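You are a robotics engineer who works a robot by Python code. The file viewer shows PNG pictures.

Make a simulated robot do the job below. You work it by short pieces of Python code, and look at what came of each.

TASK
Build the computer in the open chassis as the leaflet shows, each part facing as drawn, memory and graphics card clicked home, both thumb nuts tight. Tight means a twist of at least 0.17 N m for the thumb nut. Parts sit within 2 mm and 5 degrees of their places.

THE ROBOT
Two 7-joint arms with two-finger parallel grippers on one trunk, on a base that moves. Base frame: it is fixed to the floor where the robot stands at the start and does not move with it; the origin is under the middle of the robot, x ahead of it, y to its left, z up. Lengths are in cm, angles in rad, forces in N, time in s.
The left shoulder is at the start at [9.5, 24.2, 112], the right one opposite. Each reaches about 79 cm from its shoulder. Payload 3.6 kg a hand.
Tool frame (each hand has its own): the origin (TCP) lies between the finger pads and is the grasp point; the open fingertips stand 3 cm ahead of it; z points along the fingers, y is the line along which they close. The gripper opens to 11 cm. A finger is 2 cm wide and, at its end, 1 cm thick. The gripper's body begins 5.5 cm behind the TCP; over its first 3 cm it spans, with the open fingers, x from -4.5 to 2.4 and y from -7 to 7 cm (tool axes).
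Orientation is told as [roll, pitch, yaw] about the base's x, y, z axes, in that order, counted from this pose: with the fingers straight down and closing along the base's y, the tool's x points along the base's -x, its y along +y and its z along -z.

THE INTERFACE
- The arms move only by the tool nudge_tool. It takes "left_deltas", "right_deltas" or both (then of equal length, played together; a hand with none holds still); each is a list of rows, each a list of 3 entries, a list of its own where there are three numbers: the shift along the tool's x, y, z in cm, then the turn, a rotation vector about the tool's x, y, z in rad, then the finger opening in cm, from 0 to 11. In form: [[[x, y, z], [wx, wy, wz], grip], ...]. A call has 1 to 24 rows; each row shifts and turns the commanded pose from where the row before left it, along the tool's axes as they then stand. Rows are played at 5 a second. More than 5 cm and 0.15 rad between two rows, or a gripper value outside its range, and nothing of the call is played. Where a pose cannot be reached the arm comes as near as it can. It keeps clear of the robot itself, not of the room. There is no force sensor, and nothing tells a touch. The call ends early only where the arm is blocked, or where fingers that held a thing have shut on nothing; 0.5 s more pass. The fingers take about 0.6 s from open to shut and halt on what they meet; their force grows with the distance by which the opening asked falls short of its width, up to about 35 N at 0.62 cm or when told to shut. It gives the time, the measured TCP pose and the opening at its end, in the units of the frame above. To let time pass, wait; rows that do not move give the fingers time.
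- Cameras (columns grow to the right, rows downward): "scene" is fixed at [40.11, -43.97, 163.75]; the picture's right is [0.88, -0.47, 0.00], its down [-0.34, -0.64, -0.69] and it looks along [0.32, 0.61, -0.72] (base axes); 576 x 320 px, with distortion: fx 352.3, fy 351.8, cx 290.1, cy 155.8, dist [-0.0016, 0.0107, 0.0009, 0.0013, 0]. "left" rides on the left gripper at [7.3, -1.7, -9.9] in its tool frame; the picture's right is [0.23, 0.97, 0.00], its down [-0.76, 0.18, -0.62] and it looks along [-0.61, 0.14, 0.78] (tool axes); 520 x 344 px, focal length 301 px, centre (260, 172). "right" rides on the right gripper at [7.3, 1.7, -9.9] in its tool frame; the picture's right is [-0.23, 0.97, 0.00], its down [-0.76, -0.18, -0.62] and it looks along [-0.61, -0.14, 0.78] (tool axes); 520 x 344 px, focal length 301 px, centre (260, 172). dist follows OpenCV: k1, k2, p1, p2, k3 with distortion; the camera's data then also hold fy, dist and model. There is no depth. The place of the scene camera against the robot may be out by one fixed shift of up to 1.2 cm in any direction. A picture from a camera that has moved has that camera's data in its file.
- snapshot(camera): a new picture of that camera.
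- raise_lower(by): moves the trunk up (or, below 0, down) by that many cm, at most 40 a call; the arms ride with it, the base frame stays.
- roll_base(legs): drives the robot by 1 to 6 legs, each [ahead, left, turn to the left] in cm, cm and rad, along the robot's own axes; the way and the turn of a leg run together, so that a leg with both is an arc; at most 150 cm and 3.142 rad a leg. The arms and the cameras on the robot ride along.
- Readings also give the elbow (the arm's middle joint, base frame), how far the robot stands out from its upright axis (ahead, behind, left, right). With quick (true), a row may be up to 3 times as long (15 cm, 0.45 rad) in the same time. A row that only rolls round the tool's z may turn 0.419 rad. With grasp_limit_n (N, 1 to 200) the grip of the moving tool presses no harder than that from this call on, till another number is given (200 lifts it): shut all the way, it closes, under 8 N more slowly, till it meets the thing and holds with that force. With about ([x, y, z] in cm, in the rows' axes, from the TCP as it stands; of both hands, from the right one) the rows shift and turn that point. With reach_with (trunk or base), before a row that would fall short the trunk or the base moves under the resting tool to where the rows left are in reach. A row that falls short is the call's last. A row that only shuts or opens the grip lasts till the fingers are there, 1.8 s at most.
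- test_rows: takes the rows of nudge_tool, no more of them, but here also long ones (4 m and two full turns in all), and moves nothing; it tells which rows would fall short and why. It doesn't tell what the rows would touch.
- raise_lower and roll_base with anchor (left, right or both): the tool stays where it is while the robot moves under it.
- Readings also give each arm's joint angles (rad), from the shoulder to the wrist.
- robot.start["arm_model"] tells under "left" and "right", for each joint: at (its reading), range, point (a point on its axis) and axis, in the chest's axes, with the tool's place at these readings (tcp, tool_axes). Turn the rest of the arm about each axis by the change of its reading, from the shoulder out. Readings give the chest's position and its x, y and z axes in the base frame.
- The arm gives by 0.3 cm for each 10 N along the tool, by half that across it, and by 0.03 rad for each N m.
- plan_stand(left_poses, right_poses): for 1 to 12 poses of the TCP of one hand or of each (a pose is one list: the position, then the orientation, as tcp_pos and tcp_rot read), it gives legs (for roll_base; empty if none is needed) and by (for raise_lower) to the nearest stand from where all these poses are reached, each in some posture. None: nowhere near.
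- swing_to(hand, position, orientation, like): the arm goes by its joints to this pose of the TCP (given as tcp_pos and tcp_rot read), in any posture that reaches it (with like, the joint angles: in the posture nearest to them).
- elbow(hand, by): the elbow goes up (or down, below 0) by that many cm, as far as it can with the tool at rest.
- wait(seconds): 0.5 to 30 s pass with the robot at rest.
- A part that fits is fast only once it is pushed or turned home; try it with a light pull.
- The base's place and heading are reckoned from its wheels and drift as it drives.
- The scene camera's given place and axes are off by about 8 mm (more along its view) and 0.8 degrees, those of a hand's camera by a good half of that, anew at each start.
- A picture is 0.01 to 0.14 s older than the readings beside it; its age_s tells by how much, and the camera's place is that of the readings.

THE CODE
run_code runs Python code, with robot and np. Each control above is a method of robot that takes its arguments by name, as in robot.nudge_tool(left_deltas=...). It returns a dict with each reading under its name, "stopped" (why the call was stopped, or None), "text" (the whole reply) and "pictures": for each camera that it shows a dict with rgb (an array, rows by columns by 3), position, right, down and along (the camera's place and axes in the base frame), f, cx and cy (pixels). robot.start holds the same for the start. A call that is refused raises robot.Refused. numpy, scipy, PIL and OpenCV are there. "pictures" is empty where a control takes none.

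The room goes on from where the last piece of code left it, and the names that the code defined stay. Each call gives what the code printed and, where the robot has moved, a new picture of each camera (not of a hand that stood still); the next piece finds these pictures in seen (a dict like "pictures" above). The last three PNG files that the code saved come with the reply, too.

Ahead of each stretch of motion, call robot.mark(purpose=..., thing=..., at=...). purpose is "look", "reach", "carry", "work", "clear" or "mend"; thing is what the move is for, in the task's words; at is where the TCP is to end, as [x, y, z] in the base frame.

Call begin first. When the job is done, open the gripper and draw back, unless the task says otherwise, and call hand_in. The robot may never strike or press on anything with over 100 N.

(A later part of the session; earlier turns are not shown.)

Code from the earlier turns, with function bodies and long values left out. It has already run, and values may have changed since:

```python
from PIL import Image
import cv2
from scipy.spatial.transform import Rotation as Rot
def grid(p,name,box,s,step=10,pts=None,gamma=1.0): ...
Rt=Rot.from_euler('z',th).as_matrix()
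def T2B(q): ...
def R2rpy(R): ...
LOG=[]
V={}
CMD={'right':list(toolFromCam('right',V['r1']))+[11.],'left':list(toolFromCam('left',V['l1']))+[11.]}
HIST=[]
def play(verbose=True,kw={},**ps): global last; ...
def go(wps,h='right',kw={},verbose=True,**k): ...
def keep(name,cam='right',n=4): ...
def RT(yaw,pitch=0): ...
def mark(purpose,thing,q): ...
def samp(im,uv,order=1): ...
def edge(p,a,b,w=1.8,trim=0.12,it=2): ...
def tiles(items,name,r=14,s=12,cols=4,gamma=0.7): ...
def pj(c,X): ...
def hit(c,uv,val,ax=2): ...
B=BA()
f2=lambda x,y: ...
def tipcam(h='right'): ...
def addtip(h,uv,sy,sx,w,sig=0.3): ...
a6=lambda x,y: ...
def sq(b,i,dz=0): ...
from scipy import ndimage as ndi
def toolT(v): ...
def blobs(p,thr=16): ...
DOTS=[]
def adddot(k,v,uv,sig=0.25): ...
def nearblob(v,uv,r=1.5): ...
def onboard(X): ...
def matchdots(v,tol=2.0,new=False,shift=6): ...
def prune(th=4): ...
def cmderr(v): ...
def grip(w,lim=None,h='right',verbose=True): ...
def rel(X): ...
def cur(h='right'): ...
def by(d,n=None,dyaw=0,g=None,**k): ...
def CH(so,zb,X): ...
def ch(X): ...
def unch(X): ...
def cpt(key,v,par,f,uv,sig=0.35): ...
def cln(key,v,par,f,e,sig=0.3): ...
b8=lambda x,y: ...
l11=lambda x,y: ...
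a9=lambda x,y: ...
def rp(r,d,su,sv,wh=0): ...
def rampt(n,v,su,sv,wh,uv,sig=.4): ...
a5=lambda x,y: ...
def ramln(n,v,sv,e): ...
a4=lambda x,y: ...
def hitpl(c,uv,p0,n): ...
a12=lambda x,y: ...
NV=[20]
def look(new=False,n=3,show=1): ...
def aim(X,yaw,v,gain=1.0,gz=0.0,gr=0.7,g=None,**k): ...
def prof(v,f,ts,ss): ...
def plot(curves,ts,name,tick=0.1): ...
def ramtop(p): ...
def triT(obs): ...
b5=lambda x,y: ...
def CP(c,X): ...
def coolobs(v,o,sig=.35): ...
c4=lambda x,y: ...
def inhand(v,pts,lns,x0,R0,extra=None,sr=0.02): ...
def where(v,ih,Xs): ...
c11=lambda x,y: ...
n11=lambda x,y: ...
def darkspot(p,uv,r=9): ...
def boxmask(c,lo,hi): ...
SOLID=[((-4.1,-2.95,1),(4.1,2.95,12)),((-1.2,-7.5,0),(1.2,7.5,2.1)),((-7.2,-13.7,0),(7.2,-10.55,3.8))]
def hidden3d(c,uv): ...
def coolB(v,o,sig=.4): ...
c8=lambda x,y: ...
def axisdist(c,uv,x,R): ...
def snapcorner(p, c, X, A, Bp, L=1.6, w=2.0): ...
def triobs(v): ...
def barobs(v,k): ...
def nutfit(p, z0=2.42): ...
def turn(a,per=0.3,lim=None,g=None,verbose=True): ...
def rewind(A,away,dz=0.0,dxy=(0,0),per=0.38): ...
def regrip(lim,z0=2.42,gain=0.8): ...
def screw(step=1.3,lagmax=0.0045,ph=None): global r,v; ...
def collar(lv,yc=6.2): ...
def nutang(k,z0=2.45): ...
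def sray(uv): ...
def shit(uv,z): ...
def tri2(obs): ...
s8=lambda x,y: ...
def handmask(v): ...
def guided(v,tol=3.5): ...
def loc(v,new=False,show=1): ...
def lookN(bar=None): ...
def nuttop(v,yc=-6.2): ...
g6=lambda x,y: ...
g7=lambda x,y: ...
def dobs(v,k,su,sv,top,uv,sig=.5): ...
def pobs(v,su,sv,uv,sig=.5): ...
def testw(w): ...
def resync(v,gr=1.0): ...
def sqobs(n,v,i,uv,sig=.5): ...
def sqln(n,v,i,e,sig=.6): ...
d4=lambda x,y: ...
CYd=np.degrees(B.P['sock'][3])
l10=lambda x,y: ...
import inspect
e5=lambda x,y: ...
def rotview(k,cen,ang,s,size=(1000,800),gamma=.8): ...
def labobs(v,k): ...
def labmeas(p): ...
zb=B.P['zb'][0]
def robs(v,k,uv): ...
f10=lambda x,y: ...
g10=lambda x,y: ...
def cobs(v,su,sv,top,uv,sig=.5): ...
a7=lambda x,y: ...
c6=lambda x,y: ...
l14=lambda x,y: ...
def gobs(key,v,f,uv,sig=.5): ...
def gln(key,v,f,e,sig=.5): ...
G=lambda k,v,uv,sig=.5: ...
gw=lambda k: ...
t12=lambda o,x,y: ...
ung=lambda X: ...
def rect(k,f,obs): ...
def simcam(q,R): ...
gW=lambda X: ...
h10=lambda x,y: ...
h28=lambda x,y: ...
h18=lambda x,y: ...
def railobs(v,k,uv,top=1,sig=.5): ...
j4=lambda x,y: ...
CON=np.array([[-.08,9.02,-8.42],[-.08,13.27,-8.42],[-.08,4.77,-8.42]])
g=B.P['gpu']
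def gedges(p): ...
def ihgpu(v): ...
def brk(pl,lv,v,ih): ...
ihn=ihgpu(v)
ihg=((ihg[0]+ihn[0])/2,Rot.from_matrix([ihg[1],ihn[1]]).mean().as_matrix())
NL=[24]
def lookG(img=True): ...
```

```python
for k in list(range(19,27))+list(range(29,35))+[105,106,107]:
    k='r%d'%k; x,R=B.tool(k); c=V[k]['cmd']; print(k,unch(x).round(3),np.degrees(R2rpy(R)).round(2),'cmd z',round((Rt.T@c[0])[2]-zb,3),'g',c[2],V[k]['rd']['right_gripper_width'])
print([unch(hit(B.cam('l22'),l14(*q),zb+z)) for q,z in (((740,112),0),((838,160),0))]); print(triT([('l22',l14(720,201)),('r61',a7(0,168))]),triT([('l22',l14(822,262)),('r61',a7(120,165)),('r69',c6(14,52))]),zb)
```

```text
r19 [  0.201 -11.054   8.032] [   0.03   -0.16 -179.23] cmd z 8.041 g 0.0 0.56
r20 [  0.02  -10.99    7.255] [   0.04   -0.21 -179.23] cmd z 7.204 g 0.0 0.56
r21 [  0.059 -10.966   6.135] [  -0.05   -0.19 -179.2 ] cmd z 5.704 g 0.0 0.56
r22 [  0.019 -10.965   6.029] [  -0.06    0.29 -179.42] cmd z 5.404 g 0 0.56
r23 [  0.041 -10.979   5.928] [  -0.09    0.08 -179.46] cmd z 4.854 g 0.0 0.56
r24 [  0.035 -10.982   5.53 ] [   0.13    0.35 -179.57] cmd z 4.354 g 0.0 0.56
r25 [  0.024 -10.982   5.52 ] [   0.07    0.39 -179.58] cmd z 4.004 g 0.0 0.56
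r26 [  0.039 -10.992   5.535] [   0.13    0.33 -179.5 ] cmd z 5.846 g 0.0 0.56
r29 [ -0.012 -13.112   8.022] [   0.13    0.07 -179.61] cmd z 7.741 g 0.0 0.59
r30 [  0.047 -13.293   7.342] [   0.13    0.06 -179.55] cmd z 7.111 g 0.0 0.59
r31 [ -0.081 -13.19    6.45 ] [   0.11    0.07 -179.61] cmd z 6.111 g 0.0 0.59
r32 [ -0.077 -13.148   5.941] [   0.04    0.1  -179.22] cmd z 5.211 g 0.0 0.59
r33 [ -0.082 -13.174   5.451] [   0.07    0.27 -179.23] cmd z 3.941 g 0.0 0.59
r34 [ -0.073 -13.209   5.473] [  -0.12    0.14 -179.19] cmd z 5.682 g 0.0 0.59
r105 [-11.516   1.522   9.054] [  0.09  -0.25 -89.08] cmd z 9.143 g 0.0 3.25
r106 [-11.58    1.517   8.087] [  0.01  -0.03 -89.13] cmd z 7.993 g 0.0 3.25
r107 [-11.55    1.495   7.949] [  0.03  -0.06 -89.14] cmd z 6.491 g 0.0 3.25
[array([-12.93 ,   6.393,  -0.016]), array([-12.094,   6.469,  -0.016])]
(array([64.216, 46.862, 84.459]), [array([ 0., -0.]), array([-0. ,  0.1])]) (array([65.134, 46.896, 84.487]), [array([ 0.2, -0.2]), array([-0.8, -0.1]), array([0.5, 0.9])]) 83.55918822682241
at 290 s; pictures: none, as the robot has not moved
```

```python
print(B.P['ram1'],B.P['ram2'],B.P['mat'],B.P['rtop'],B.P['dr1'][2],B.P['psu'][2],g[2])
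for k in('r17','r18','r27','r28'): print(k,B.tool(k)[0],V[k]['rd']['right_gripper_width'])
for k in ('r89','r90','r94'): print(k,B.tool(k)[0])
```

```text
[ 67.06  -16.187  86.382  -0.005] [ 67.058 -20.672  86.381  -0.001] [59.251  3.749 82.796 -0.003 27.778 44.354] [  6.382   6.413 -10.79  -13.18    3.759] 92.69058298869346 90.8583943497943 91.17936283234053
r17 [ 67.075 -16.22   87.733] 2.72
r18 [ 67.131 -16.251  88.117] 0.56
r27 [ 67.085 -20.769  90.635] 2.22
r28 [ 67.012 -20.66   88.109] 0.59
r89 [66.916 18.755 96.337]
r90 [66.852 18.862 93.511]
r94 [62.684 18.941 93.486]
at 290 s; pictures: none, as the robot has not moved
```

```python
by([0.0,0.02,-0.4],n=3)
v=lookG(False)
```

```text
right t 291.2 cmdT [65.585 42.114 89.65 ] e [ 0.093 -0.263  1.9  ] [ 0.002 -0.002 -0.002] ecam [0. 0. 0.] [0. 0. 0.] w 3.25 q [1.62, -0.026, -1.443, 1.602, -2.456, 2.11, -0.497] elb [ 69.79   13.573 106.92 ] chz 112.2
r108 guided 11 [0.213 0.605]
it 3 n 1232 m 4790 chi2 1341.7 []
r108 tool [65.678 41.936 91.536] rpy deg [  0.102   0.052 -89.148] err [ 0.094 -0.179  1.886] [ 0.001 -0.002 -0.002]
left dots 8 bracket edges outward px (bottom,u+,top,u-) [[-0.45, -0.07], [-0.14, 0.62], [0.79, 0.47], [-0.69, -0.53]]
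connector [[-10.005, 1.488, 0.157], [-10.0, 5.738, 0.168], [-10.009, -2.762, 0.147]] edges [[[276.2, 1.1], [299.8, 139.9]], [[155.6, 1.3], [197.3, 107.6]]]
at 291 s; pictures: scene
```

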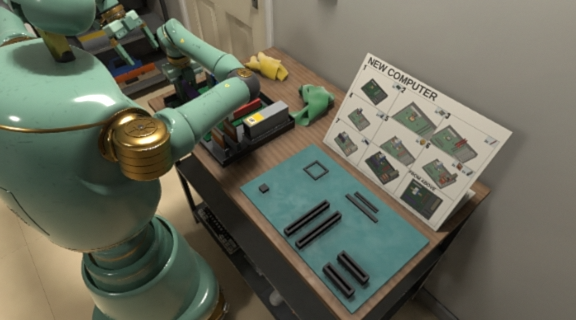

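```python
q=cur()
ps_=[(T2B([q[0],q[1]-.02,z]),CMD['right'][1],0) for z in (89.95,90.45,90.95,91.35,91.6,91.8,91.93)]
play(right=ps_)
v=lookG(False)
```

```text
right t 292.7 cmdT [65.585 42.094 91.93 ] e [ 0.093 -0.243 -0.38 ] [ 0.002 -0.002 -0.002] ecam [0. 0. 0.] [0. 0. 0.] w 3.25 q [1.627, -0.023, -1.445, 1.616, -2.449, 2.108, -0.485] elb [ 69.901  13.57  107.02 ] chz 112.17
r109 guided 11 [0.252 0.708]
it 3 n 1244 m 4840 chi2 1345.2 []
r109 tool [65.682 41.943 91.534] rpy deg [  0.091   0.066 -89.169] err [ 0.097 -0.151 -0.396] [ 0.001 -0.002 -0.003]
left dots 8 bracket edges outward px (bottom,u+,top,u-) [[-2.1, 3.28], [-0.34, 0.67], [0.65, 0.67], [-0.71, -0.52]]
connector [[-10.003, 1.498, 0.156], [-9.997, 5.748, 0.168], [-10.009, -2.752, 0.145]] edges [[[276.2, 1.1], [299.8, 140.0]], [[155.6, 1.3], [197.3, 107.6]]]
at 293 s; pictures: scene
```

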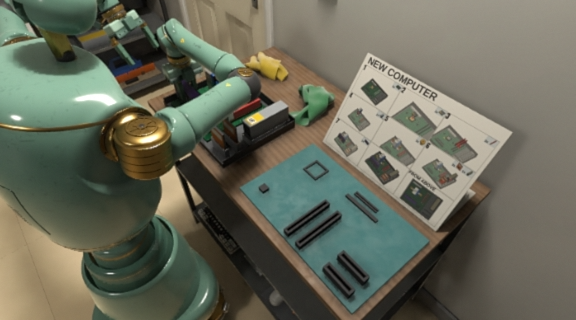

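```python
def rampts(k):
    c=B.cam(k); return [pj(c,ch([u_,vv+sv*.342,3.76])) for vv in(-11,-13.2) for sv in(-1,1) for u_ in np.linspace(-6.33,6.38,9)]
ims=[]
for k in('r29','r31','r33','r34','r74','r78','r82','r84'):
    grid(V[k],'t.png',(0,0,520,250),2,0,pts=rampts(k),gamma=.7); im=np.array(Image.open('t.png'))[:,:700]; im=np.ascontiguousarray(im); cv2.putText(im,k,(5,25),0,.9,(255,255,0),2); ims.append(im)
Image.fromarray(np.vstack([np.hstack(ims[0:2]),np.hstack(ims[2:4])])).save('a.png')
Image.fromarray(np.vstack([np.hstack(ims[4:6]),np.hstack(ims[6:8])])).save('b.png')
import os; os.remove('t.png')
for h in HIST:
    q=unch(Rt.T@h[1][0])
    if h[0]=='right' and abs(q[0])<1 and -14<q[1]<-5 and q[2]<12: print(q,np.degrees(R2rpy(Rt.T@h[1][1]))[2].round(),h[1][2])
```

```text
[  0.015 -10.982   8.026] -179.0 0.0
[ -0.088 -10.946   7.189] -179.0 0.0
[ -0.058 -10.962   5.689] -179.0 0.0
[ -0.059 -11.052   5.389] -180.0 0
[ -0.059 -11.022   4.839] -180.0 0.0
[ -0.059 -11.022   4.339] -180.0 0.0
[ -0.059 -11.022   3.989] -180.0 0.0
[ -0.028 -11.002   5.831] -180.0 0.0
[ -0.028 -11.002   5.831] -180.0 2.2
[ -0.111 -13.193   7.726] -179.0 0.0
[ -0.069 -13.255   7.096] -179.0 0.0
[ -0.118 -13.175   6.096] -179.0 0.0
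[ -0.048 -13.176   5.196] -179.0 0.0
[ -0.048 -13.176   3.926] -179.0 0.0
[ -0.078 -13.175   5.668] -179.0 0.0
[ -0.078 -13.175   5.468] -179.0 1.1
[-0.087 -6.351  8.626] 15.0 0.0
[-0.016 -6.034  8.091] 15.0 0.0
[-0.042 -6.109  7.971] 15.0 0.0
[-0.035 -6.12   7.371] 15.0 0.0
[-0.035 -6.12   6.641] 15.0 0.0
[-0.035 -6.12   6.641] 60.0 0.0
[-0.035 -6.12   6.641] 60.0 2.9
[-0.036 -6.17   6.641] 45.0 2.9
[-0.036 -6.17   6.641] 45.0 0
[-0.036 -6.17   6.641] 60.0 0
[-0.036 -6.17   6.641] 60.0 2.9
[-0.036 -6.17   6.641] 45.0 2.9
[ 0.002 -6.121  6.641] 45.0 0
[ 0.002 -6.121  6.641] 60.0 0
[ 0.002 -6.121  6.641] 60.0 2.9
[ 0.002 -6.121  6.641] 47.0 2.9
[ 0.061 -6.152  6.641] 47.0 0
[ 0.061 -6.152  6.641] 60.0 0
[ 0.061 -6.152  6.641] 60.0 2.9
[ 0.061 -6.152  6.591] 17.0 2.9
[ 0.051 -6.129  6.591] 17.0 0
[ 0.051 -6.129  6.591] 162.0 0
[ 0.051 -6.129  6.591] 155.0 0
[ 0.051 -6.189  6.591] 155.0 2.72
at 293 s; pictures: a.png, b.png
```

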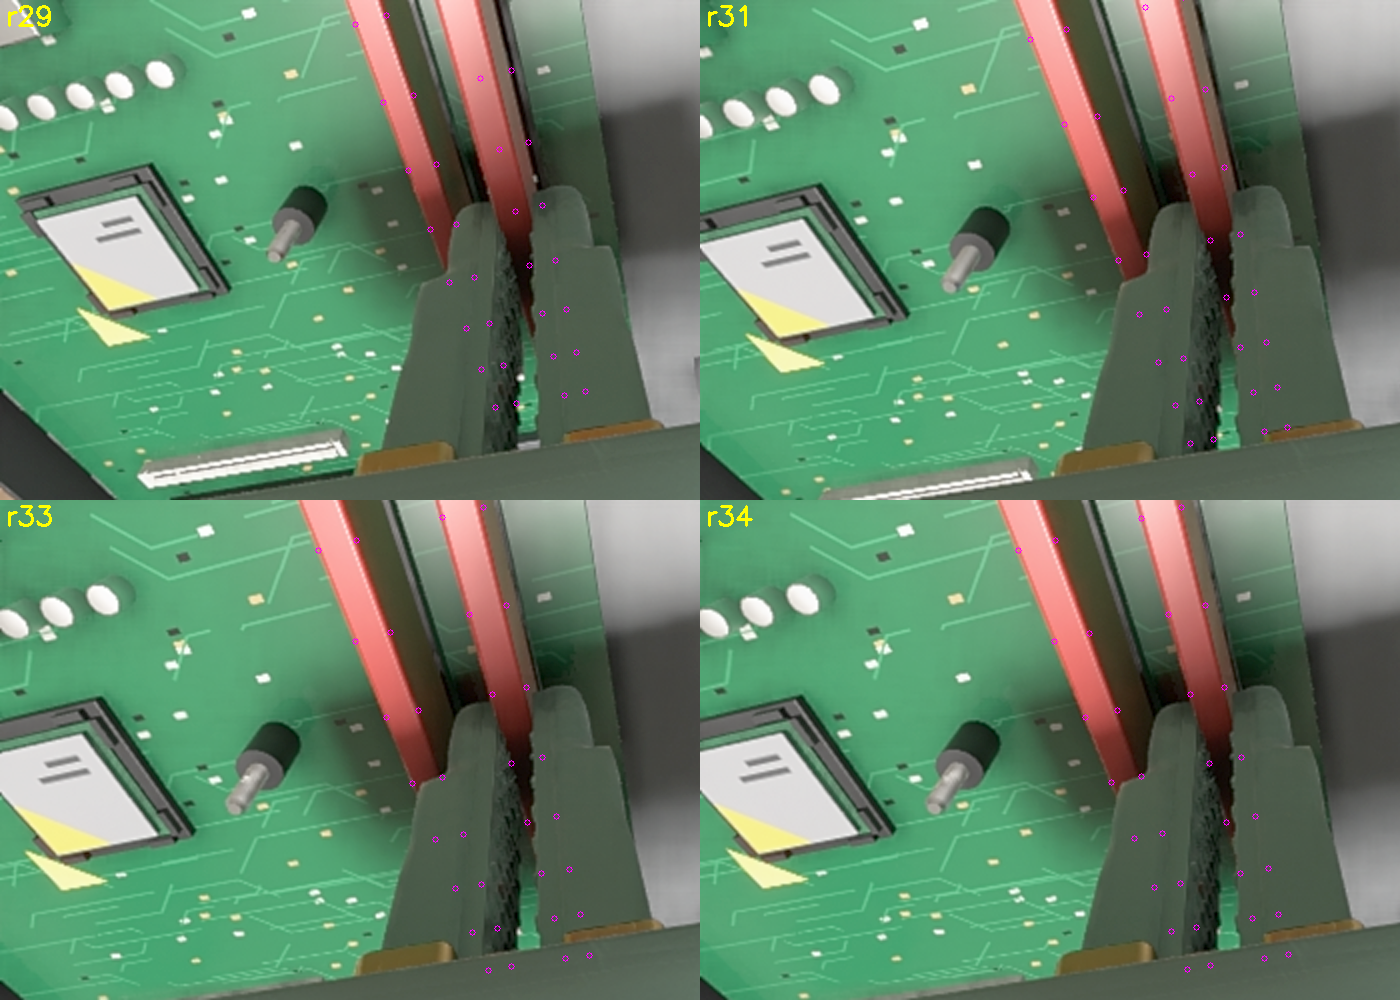

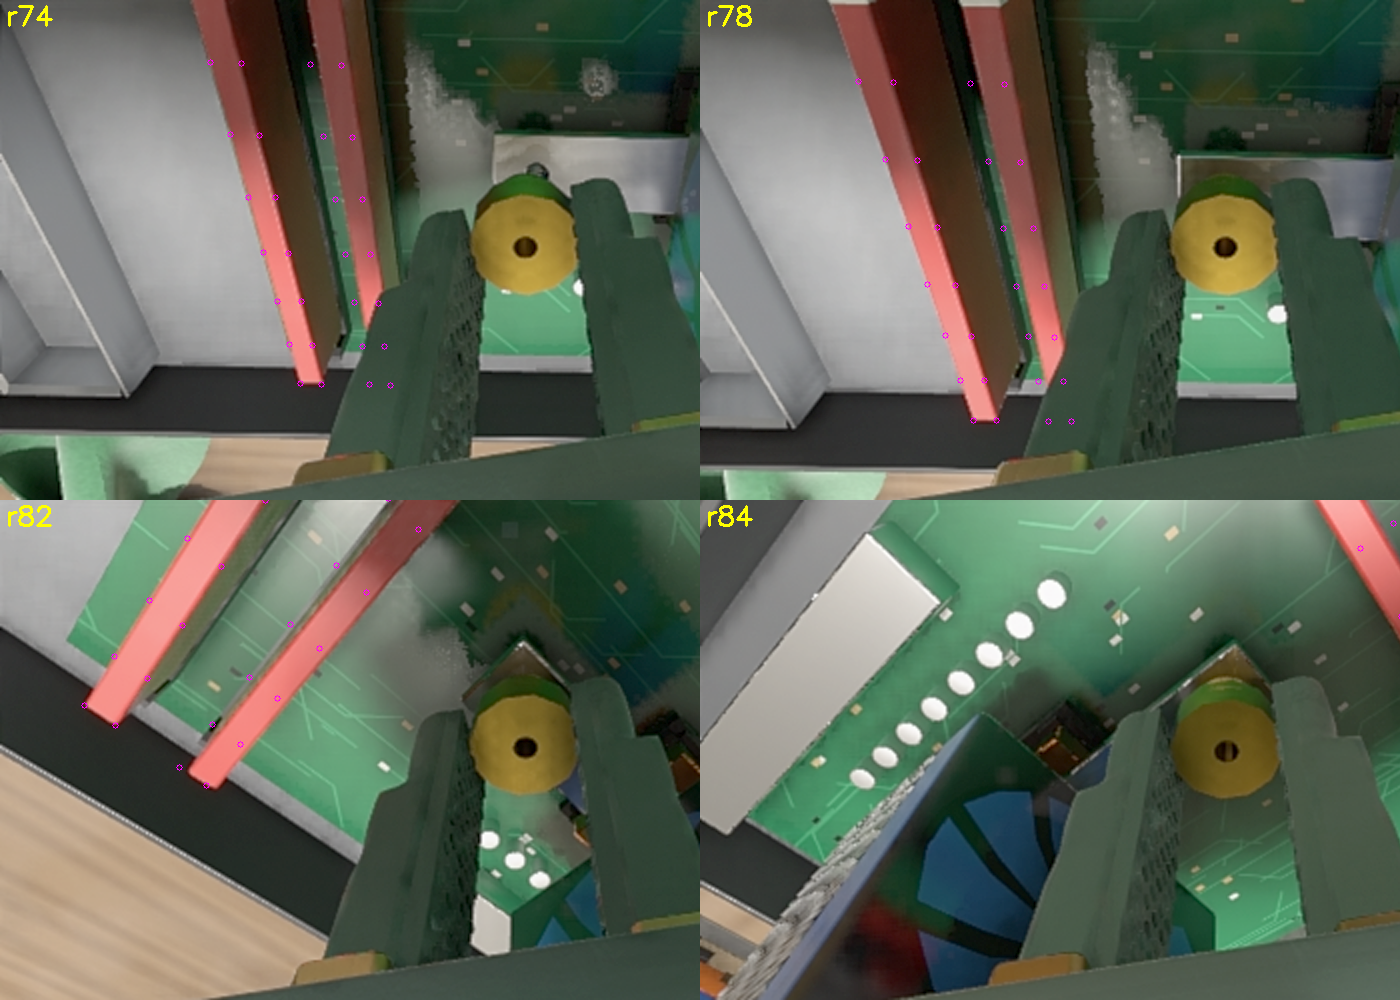

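```python
it=[]
for k in range(35,74):
    k='r%d'%k
    if 'n'+k not in B.P: continue
    c=B.cam(k); M=handmask(k) if False else None
    for u_ in (0,-5,5):
        X=ch([u_,-11,3.76]); uv=pj(c,X)
        if ((X-c[0])@c[1])[2]>0 and 20<uv[0]<500 and 10<uv[1]<215 and k in('r38','r39','r41','r43','r44','r45','r47','r48','r55','r67'):
            it.append((V[k],[uv]+rampts(k))); print(k,u_,end='; '); break
tiles(it,'a.png',r=40,s=4,cols=4)
it=[(V[k],[pj(B.cam(k),ch([-4.5,-11,3.0]))]+rampts(k)) for k in('l8','l9','l10','l12','l14','l17','l19','l22')]
tiles(it,'b.png',r=18,s=10,cols=4)
i0=[i for i,h in enumerate(HIST) if h[1][2]==1.1][0]
for h,l in zip(HIST[i0-2:i0+3],LOG[-len(HIST):][i0-2:i0+3]): print(h[0],unch(Rt.T@h[1][0]),h[1][2],Rt.T@h[2])
print([(l['time'],l['right_gripper_width']) for l in LOG if 60<l['time']<130])
```

```text
r38 0; r39 0; r41 0; right [ -0.048 -13.176   3.926] 0.0 [-0.057  0.022  1.44 ]
right [ -0.078 -13.175   5.668] 0.0 [-0.012 -0.002 -0.282]
right [ -0.078 -13.175   5.468] 1.1 [ 0.2   -0.014  0.168]
right [  2.455 -45.098  17.926] 7.5 [ 0.008 -0.233  0.13 ]
right [  2.362 -45.737  10.004] 7.3 [ 0.116 -0.128  0.072]
[(60.3, 0.59), (64.1, 0.59), (65.0, 0.59), (65.8, 0.59), (66.7, 0.59), (68.2, 0.59), (69.2, 0.59), (70.1, 1.09), (73.1, 7.57), (74.7, 7.29), (76.1, 5.58), (80.1, 5.58), (81.2, 5.58), (82.4, 5.58), (83.2, 5.58), (83.9, 6.98), (87.8, 4.11), (88.8, 3.67), (89.3, 2.29), (93.9, 2.28), (94.9, 2.28), (96.2, 2.28), (97.0, 2.27), (98.7, 2.27), (100.4, 2.27), (102.3, 2.26), (103.3, 2.89), (108.0, 2.89), (109.2, 2.33), (111.4, 2.25), (113.2, 2.31), (115.4, 2.31), (116.2, 2.88), (120.7, 2.88), (122.1, 2.31), (124.3, 2.25), (126.1, 2.25), (127.7, 2.29), (129.2, 2.29), (129.8, 2.9)]
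at 293 s; pictures: a.png, b.png
```

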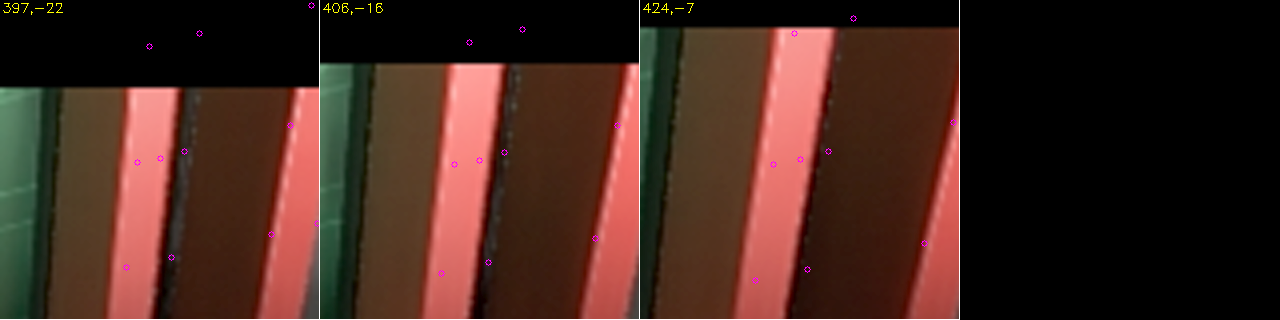

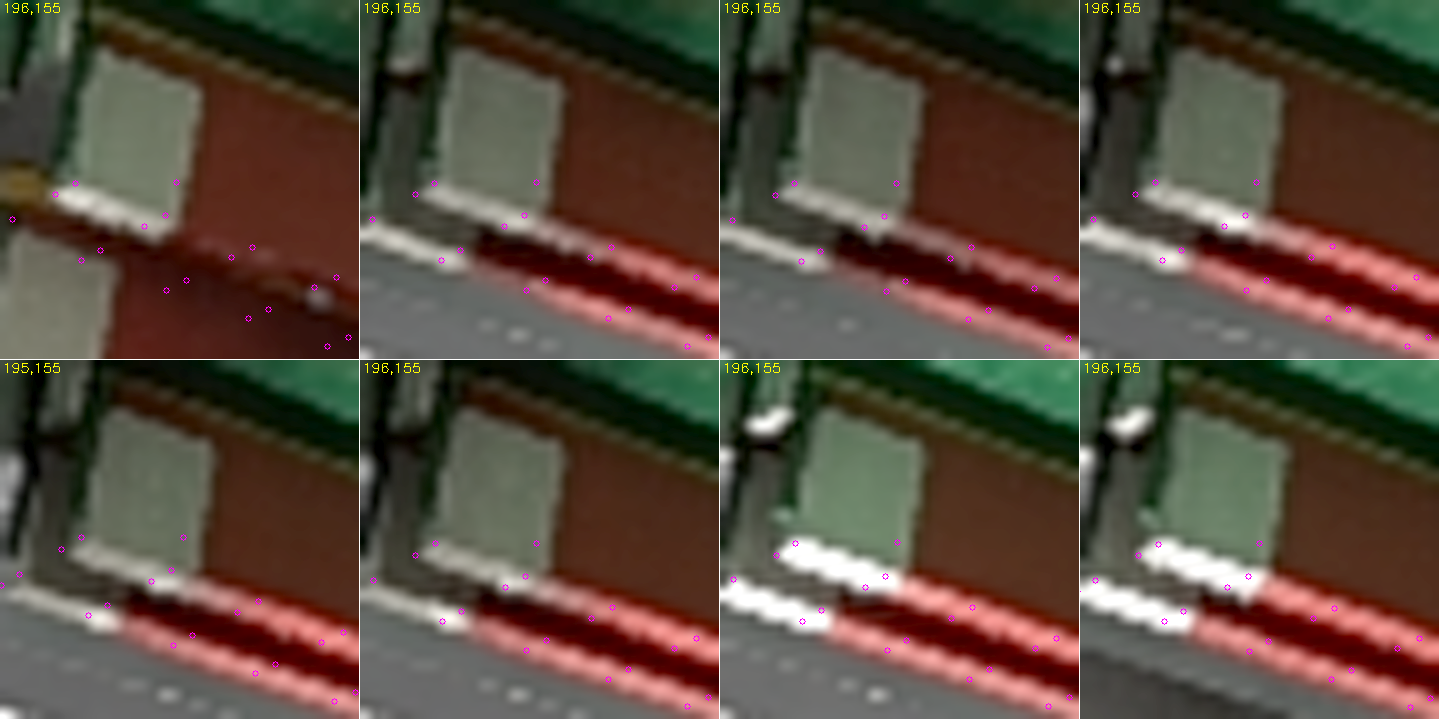

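```python
import linecache
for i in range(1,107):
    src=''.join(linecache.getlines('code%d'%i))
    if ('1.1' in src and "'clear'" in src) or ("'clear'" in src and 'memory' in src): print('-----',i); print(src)
grid(V['r34'],'a.png',(170,60,330,230),7,10,gamma=.5)
pl=keep('tmpl','left',4); grid(pl,'b.png',(160,110,250,215),10,10,gamma=.5)
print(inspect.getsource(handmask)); print(SOLID)
```

```text
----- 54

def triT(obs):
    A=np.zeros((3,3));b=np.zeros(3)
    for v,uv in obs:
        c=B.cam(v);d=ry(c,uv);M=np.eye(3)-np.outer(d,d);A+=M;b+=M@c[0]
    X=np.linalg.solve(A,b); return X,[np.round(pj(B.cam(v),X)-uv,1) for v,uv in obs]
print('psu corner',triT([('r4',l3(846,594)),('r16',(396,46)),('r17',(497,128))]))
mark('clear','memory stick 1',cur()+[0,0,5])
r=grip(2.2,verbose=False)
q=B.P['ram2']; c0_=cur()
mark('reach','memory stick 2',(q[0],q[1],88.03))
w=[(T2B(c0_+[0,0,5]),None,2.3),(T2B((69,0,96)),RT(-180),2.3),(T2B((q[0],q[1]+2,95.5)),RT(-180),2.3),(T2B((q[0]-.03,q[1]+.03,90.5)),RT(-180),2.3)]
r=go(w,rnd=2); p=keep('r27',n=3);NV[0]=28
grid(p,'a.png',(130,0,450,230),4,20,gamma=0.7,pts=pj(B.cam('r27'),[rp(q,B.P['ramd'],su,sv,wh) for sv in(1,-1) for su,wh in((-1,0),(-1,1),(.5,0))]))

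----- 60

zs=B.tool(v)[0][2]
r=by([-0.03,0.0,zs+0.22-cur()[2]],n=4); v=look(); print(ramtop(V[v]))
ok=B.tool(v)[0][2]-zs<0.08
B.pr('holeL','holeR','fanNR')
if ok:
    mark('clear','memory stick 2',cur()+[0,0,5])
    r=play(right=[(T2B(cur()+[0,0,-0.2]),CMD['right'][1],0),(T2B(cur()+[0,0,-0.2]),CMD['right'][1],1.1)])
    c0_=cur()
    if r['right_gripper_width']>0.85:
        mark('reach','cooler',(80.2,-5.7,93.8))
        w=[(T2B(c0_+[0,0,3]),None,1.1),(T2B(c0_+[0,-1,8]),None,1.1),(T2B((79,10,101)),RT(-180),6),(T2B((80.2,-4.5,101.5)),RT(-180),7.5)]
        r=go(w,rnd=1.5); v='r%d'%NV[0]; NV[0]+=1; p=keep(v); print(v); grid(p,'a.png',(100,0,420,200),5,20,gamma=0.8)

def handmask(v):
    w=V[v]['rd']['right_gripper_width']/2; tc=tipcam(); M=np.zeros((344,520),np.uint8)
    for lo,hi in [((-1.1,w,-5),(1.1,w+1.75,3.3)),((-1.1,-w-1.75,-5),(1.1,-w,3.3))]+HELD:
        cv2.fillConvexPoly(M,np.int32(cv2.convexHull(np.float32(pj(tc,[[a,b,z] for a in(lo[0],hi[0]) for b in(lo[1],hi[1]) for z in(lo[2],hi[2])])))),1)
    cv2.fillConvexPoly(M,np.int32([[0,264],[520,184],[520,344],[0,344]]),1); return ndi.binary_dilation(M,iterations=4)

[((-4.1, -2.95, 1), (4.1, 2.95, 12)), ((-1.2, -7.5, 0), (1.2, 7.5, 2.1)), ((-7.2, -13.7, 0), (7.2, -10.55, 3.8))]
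at 293 s; pictures: a.png, b.png
```

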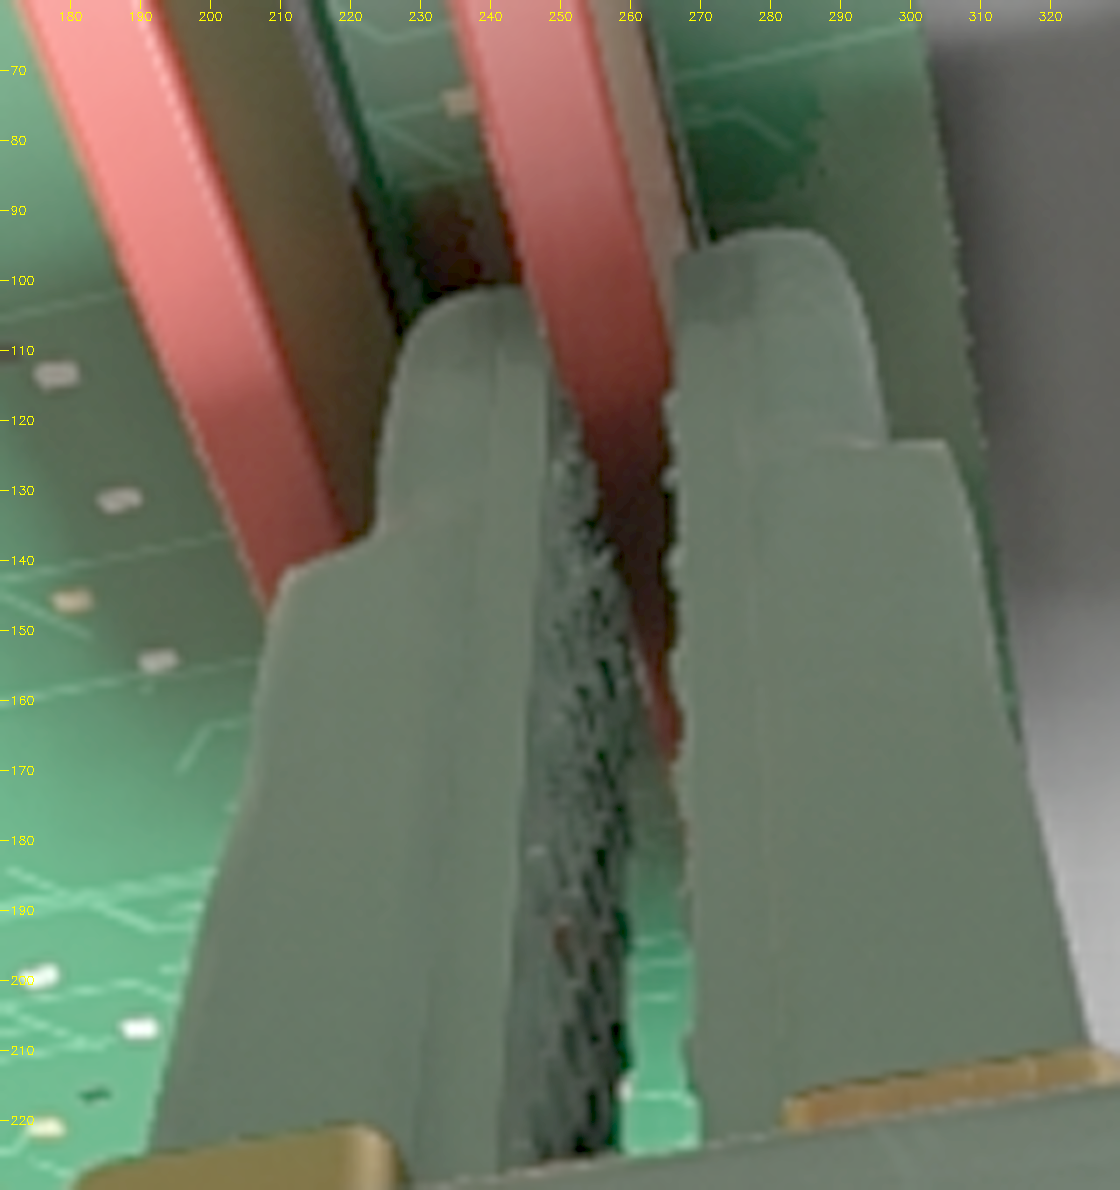

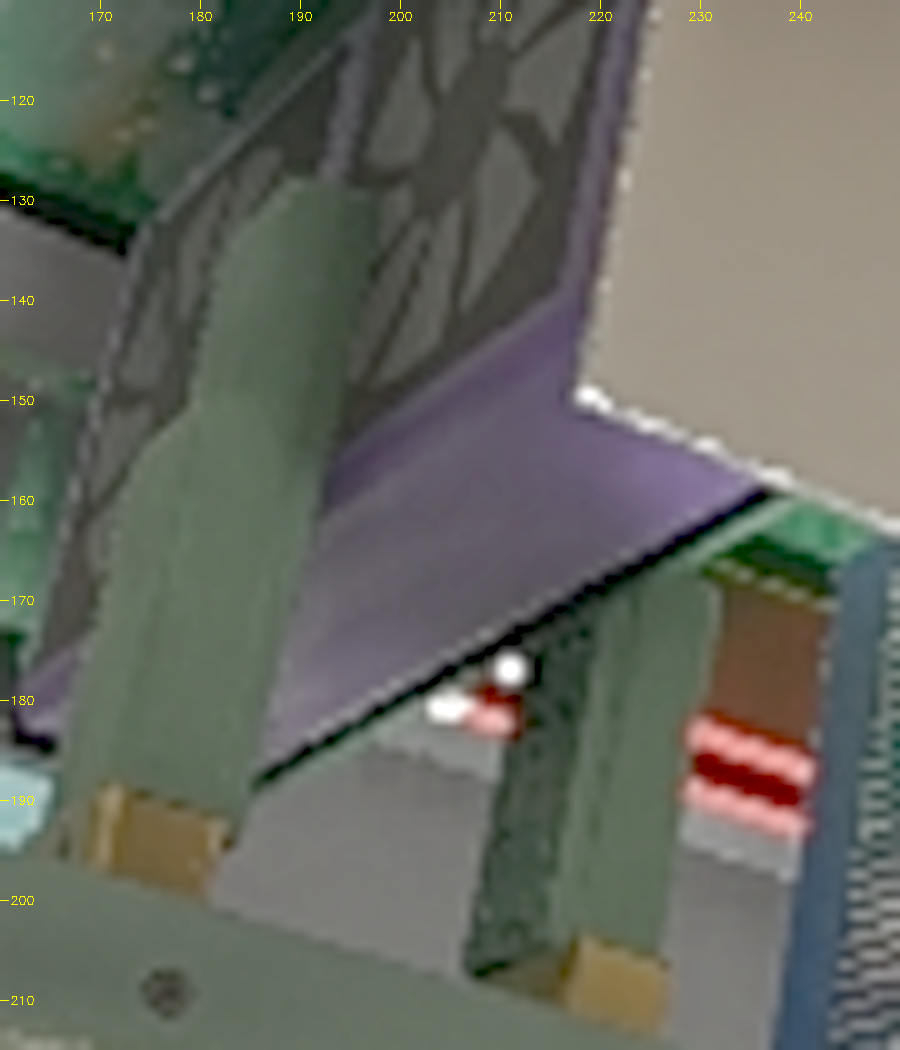

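```python
Rm=RT(-180+CYd); tq=ch([0,-10.72,7.7])
q=cur()
w=[(T2B(q+[0,0,5]),None,5.2),(T2B([68.5,33,97.3]),RT(-125),3.5),(T2B(tq+[0,0,3]),Rm,1.5),(T2B(tq),Rm,1.5)]
testw(w+[(T2B(tq-[0,0,3.5]),Rm,1.5)])
mark('clear','graphics card',q+[0,0,5])
play(right=[(T2B(q+[0.03,-0.03,-0.33]),CMD['right'][1],0),(T2B(q+[0.03,-0.03,-0.33]),CMD['right'][1],5.2)])
mark('mend','memory stick 1',ch([0,-10.8,5.95]))
go(w,rnd=1.5,step=3.2)
v=look(show=0); p=V[v]; grid(p,'a.png',(130,0,400,240),5,10,gamma=.6,pts=rampts(v))
pl=keep('l%d'%NL[0],'left',3); NL[0]+=1; grid(pl,'b.png',(130,50,330,230),6,10,gamma=.7)
```

```text
every row is in reach
right t 294.2 cmdT [65.615 42.064 91.6  ] e [ 0.08  -0.278  0.01 ] [-0.001  0.001 -0.002] ecam [0. 0. 0.] [0. 0. 0.] w 5.14 q [1.627, -0.019, -1.445, 1.618, -2.447, 2.107, -0.487] elb [ 69.931  13.564 107.17 ] chz 112.05
right t 297.8 cmdT [77.369 29.849 91.274] e [ 0.127 -0.272 -0.014] [-0.     0.001 -0.002] ecam [0. 0. 0.] [0. 0. 0.] w 1.55 q [1.571, 0.358, -1.337, 1.646, -2.515, 2.161, 0.688] elb [ 71.125   1.585 105.73 ] chz 112.01
r110 guided 8 [0.419 0.059]
it 3 n 1250 m 4862 chi2 1352.2 []
r110 tool [77.462 29.559 91.172] rpy deg [   0.028   -0.019 -179.366] err [ 0.093 -0.29  -0.102] [-0.  0.  0.]
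   chassis [  0.09  -11.01    7.598] yaw -179.99341063897032
at 298 s; pictures: scene, right, a.png, b.png
```

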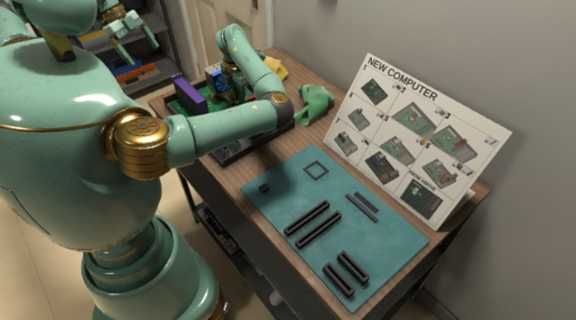

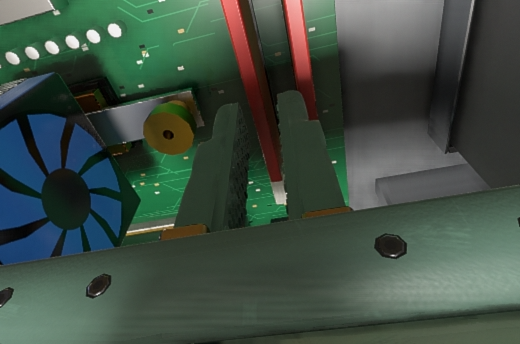

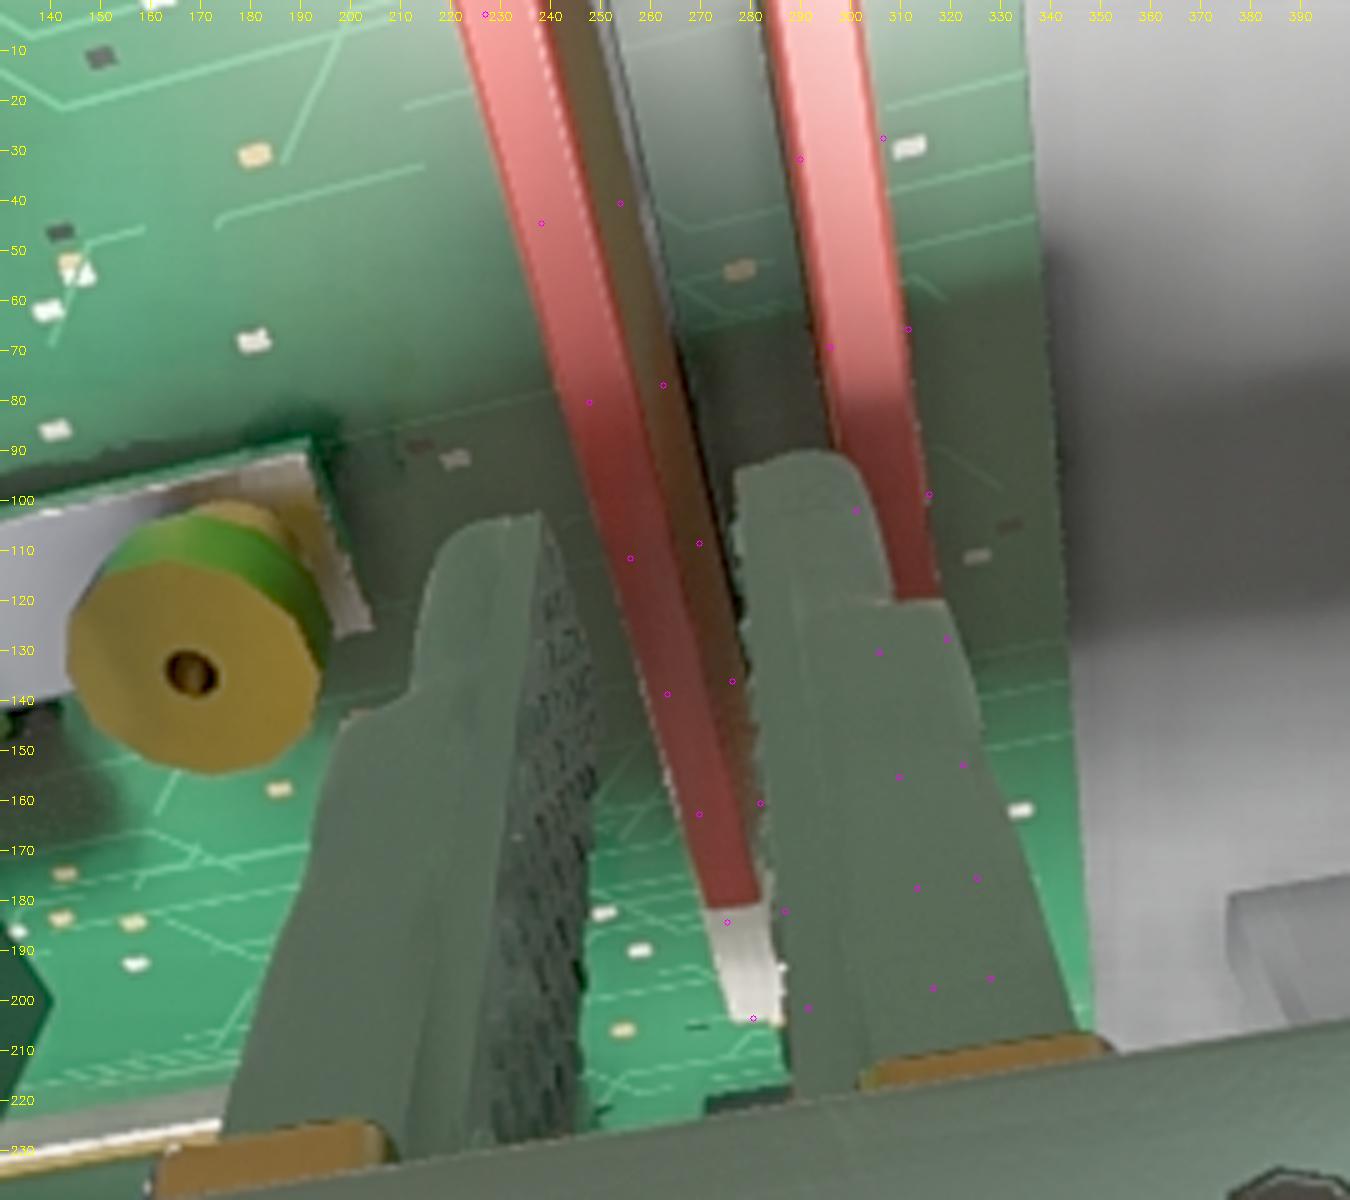

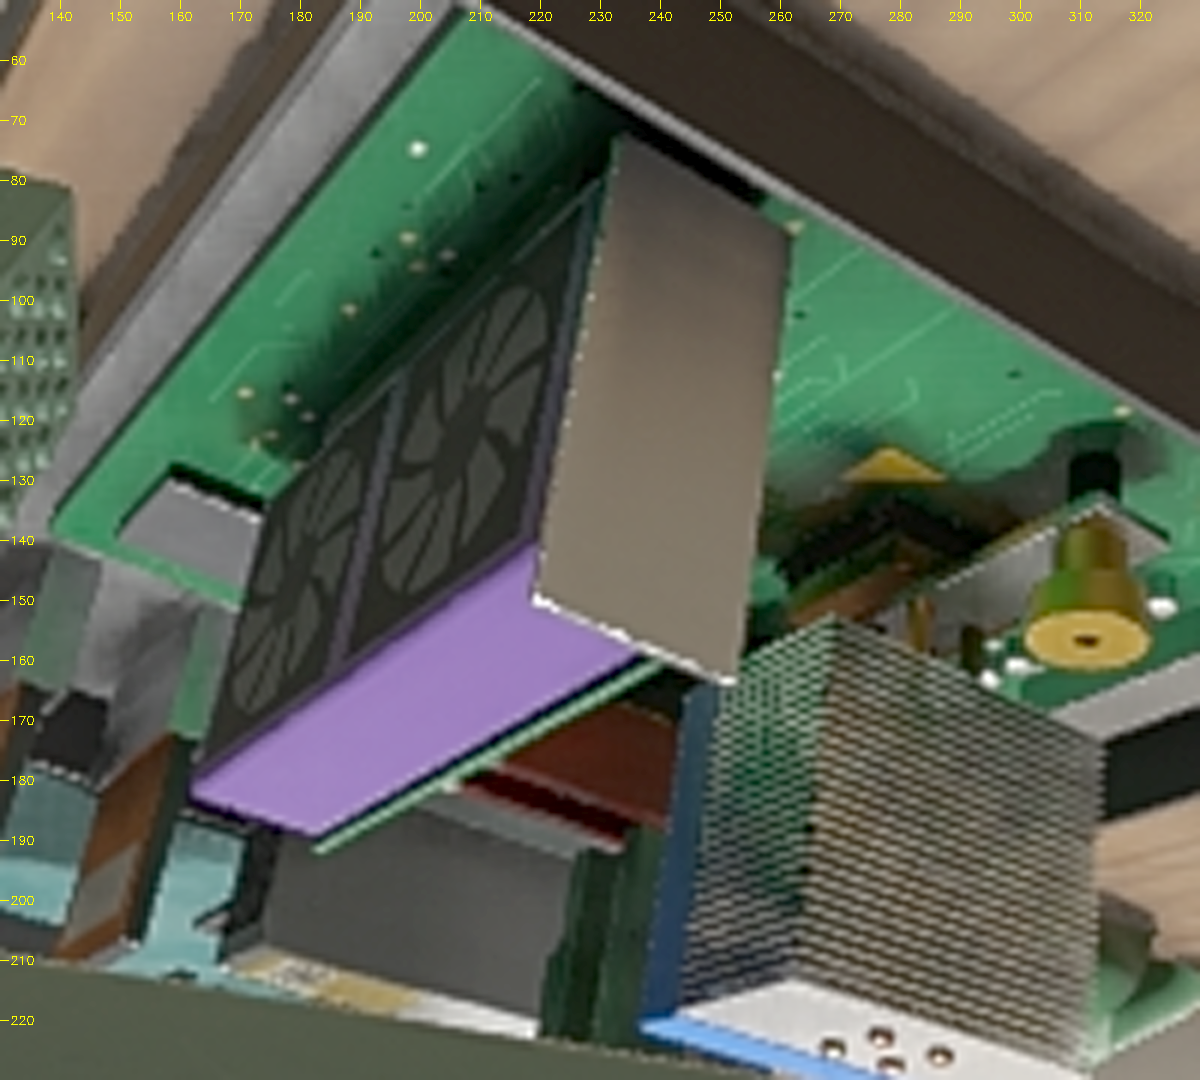

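```python
def ramv(v):
    c=B.cam(v); p=V[v]; o=[]
    for vv in(-10.9,-13.2):
        r=[]
        for u_ in (4.6,3.6):
            t=np.arange(-.9,.9,.01); I=samp(p['flt'],np.array([[pj(c,ch([u_+du,vv+a,3.72])) for a in t] for du in(-.2,-.1,0,.1,.2)])).mean(0); s_=I[:,0]-I[:,1]
            m=s_>(s_.max()+np.percentile(s_,25))/2; r.append([round(vv+t[m].mean(),3),round(m.sum()*.01,2)])
        o.append(r)
    print('ram tops',np.array(o).tolist())
ramv(v)
by([-.04,.29,-.5],n=3); v=look(show=0); ramv(v)
```

```text
ram tops [[[-10.78, 0.71], [-10.77, 0.69]], [[-13.205, 0.74], [-13.145, 0.74]]]
right t 298.9 cmdT [77.329 30.139 90.774] e [ 0.033 -0.269 -0.104] [-0.     0.001 -0.002] ecam [0. 0. 0.] [0. 0. 0.] w 1.55 q [1.59, 0.356, -1.375, 1.642, -2.471, 2.112, 0.724] elb [ 71.204   1.773 106.53 ] chz 112.1
r111 guided 7 [-1.186  1.352]
it 3 n 1256 m 4882 chi2 1358.2 []
r111 tool [77.358 29.825 90.715] rpy deg [  -0.024   -0.067 -179.362] err [ 0.029 -0.314 -0.058] [0.    0.001 0.   ]
   chassis [ -0.011 -10.744   7.141] yaw -179.9892353414177
ram tops [[[-10.8, 0.71], [-10.79, 0.71]], [[-13.225, 0.74], [-13.165, 0.74]]]
at 299 s; pictures: scene, right
```

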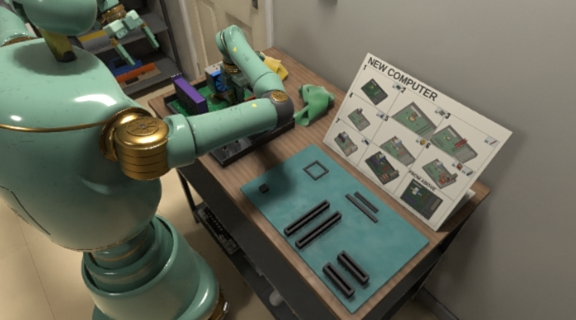

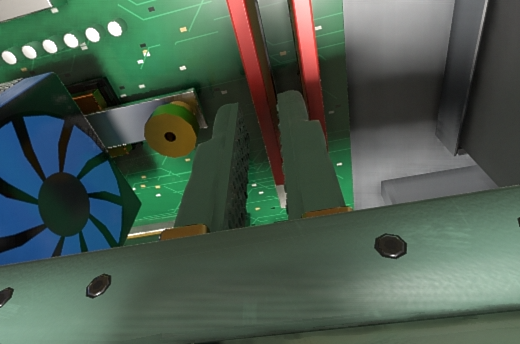

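```python
q=cur(); R_=CMD['right'][1]
play(right=[(T2B(q+[0.01,-.01,-dz]),R_,1.2) for dz in(.15,.45,.8,1.1,1.28)])
v=look(show=0); ramv(v); x=unch(B.tool(v)[0])
if abs(x[1]+10.79)<.12 and x[2]<6.05:
    grip(0,8)
    v=look(show=0); ramv(v); x=unch(B.tool(v)[0])
    by([0,(-10.99-x[1])*.9,0],n=3); v=look(show=0); ramv(v)
grid(V[v],'a.png',(130,0,400,240),5,10,gamma=.6,pts=rampts(v))
```

```text
right t 300.4 cmdT [77.339 30.129 89.494] e [ 0.074 -0.208 -0.114] [-0.     0.003 -0.002] ecam [0. 0. 0.] [0. 0. 0.] w 1.14 q [1.564, 0.354, -1.382, 1.634, -2.482, 2.087, 0.731] elb [ 71.057   1.599 105.32 ] chz 112.1
r112 guided 5 [-0.507 -0.052]
it 3 n 1262 m 4898 chi2 1360.0 []
r112 tool [77.449 29.832 89.363] rpy deg [  -0.008   -0.135 -179.414] err [ 0.11  -0.296 -0.131] [ 0.     0.002 -0.   ]
   chassis [  0.081 -10.738   5.789] yaw -180.0410252296492
ram tops [[[-10.79, 0.69], [-10.78, 0.69]], [[-13.185, 0.74], [-13.17, 0.73]]]
right t 300.9 cmdT [77.339 30.129 89.494] e [ 0.109 -0.338 -0.064] [-0.002  0.002  0.   ] ecam [0. 0. 0.] [0. 0. 0.] w 0.61 q [1.566, 0.354, -1.386, 1.632, -2.482, 2.089, 0.728] elb [ 71.057   1.599 105.32 ] chz 112.06
r113 guided 5 [-0.929  0.849]
it 3 n 1268 m 4914 chi2 1362.4 []
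r113 tool [77.433 29.713 89.384] rpy deg [   0.188   -0.128 -179.447] err [ 0.094 -0.416 -0.11 ] [-0.003  0.002 -0.001]
   chassis [  0.064 -10.858   5.81 ] yaw -180.07422551928585
ram tops [[[-10.845, 0.7], [-10.84, 0.69]], [[-13.185, 0.74], [-13.165, 0.74]]]
right t 301.7 cmdT [77.339 30.01  89.494] e [ 0.107 -0.229 -0.064] [-0.004  0.002  0.   ] ecam [0. 0. 0.] [0. 0. 0.] w 0.6 q [1.567, 0.356, -1.388, 1.632, -2.48, 2.091, 0.728] elb [ 71.022   1.729 105.74 ] chz 112.05
r114 guided 5 [-0.528  0.782]
it 3 n 1274 m 4930 chi2 1363.8 []
r114 tool [77.435 29.698 89.384] rpy deg [   0.297   -0.12  -179.409] err [ 0.096 -0.312 -0.11 ] [-0.005  0.002 -0.   ]
   chassis [  0.065 -10.873   5.81 ] yaw -180.03599465083497
ram tops [[[-10.865, 0.7], [-10.865, 0.7]], [[-13.195, 0.74], [-13.175, 0.74]]]
at 302 s; pictures: scene, right, a.png
```

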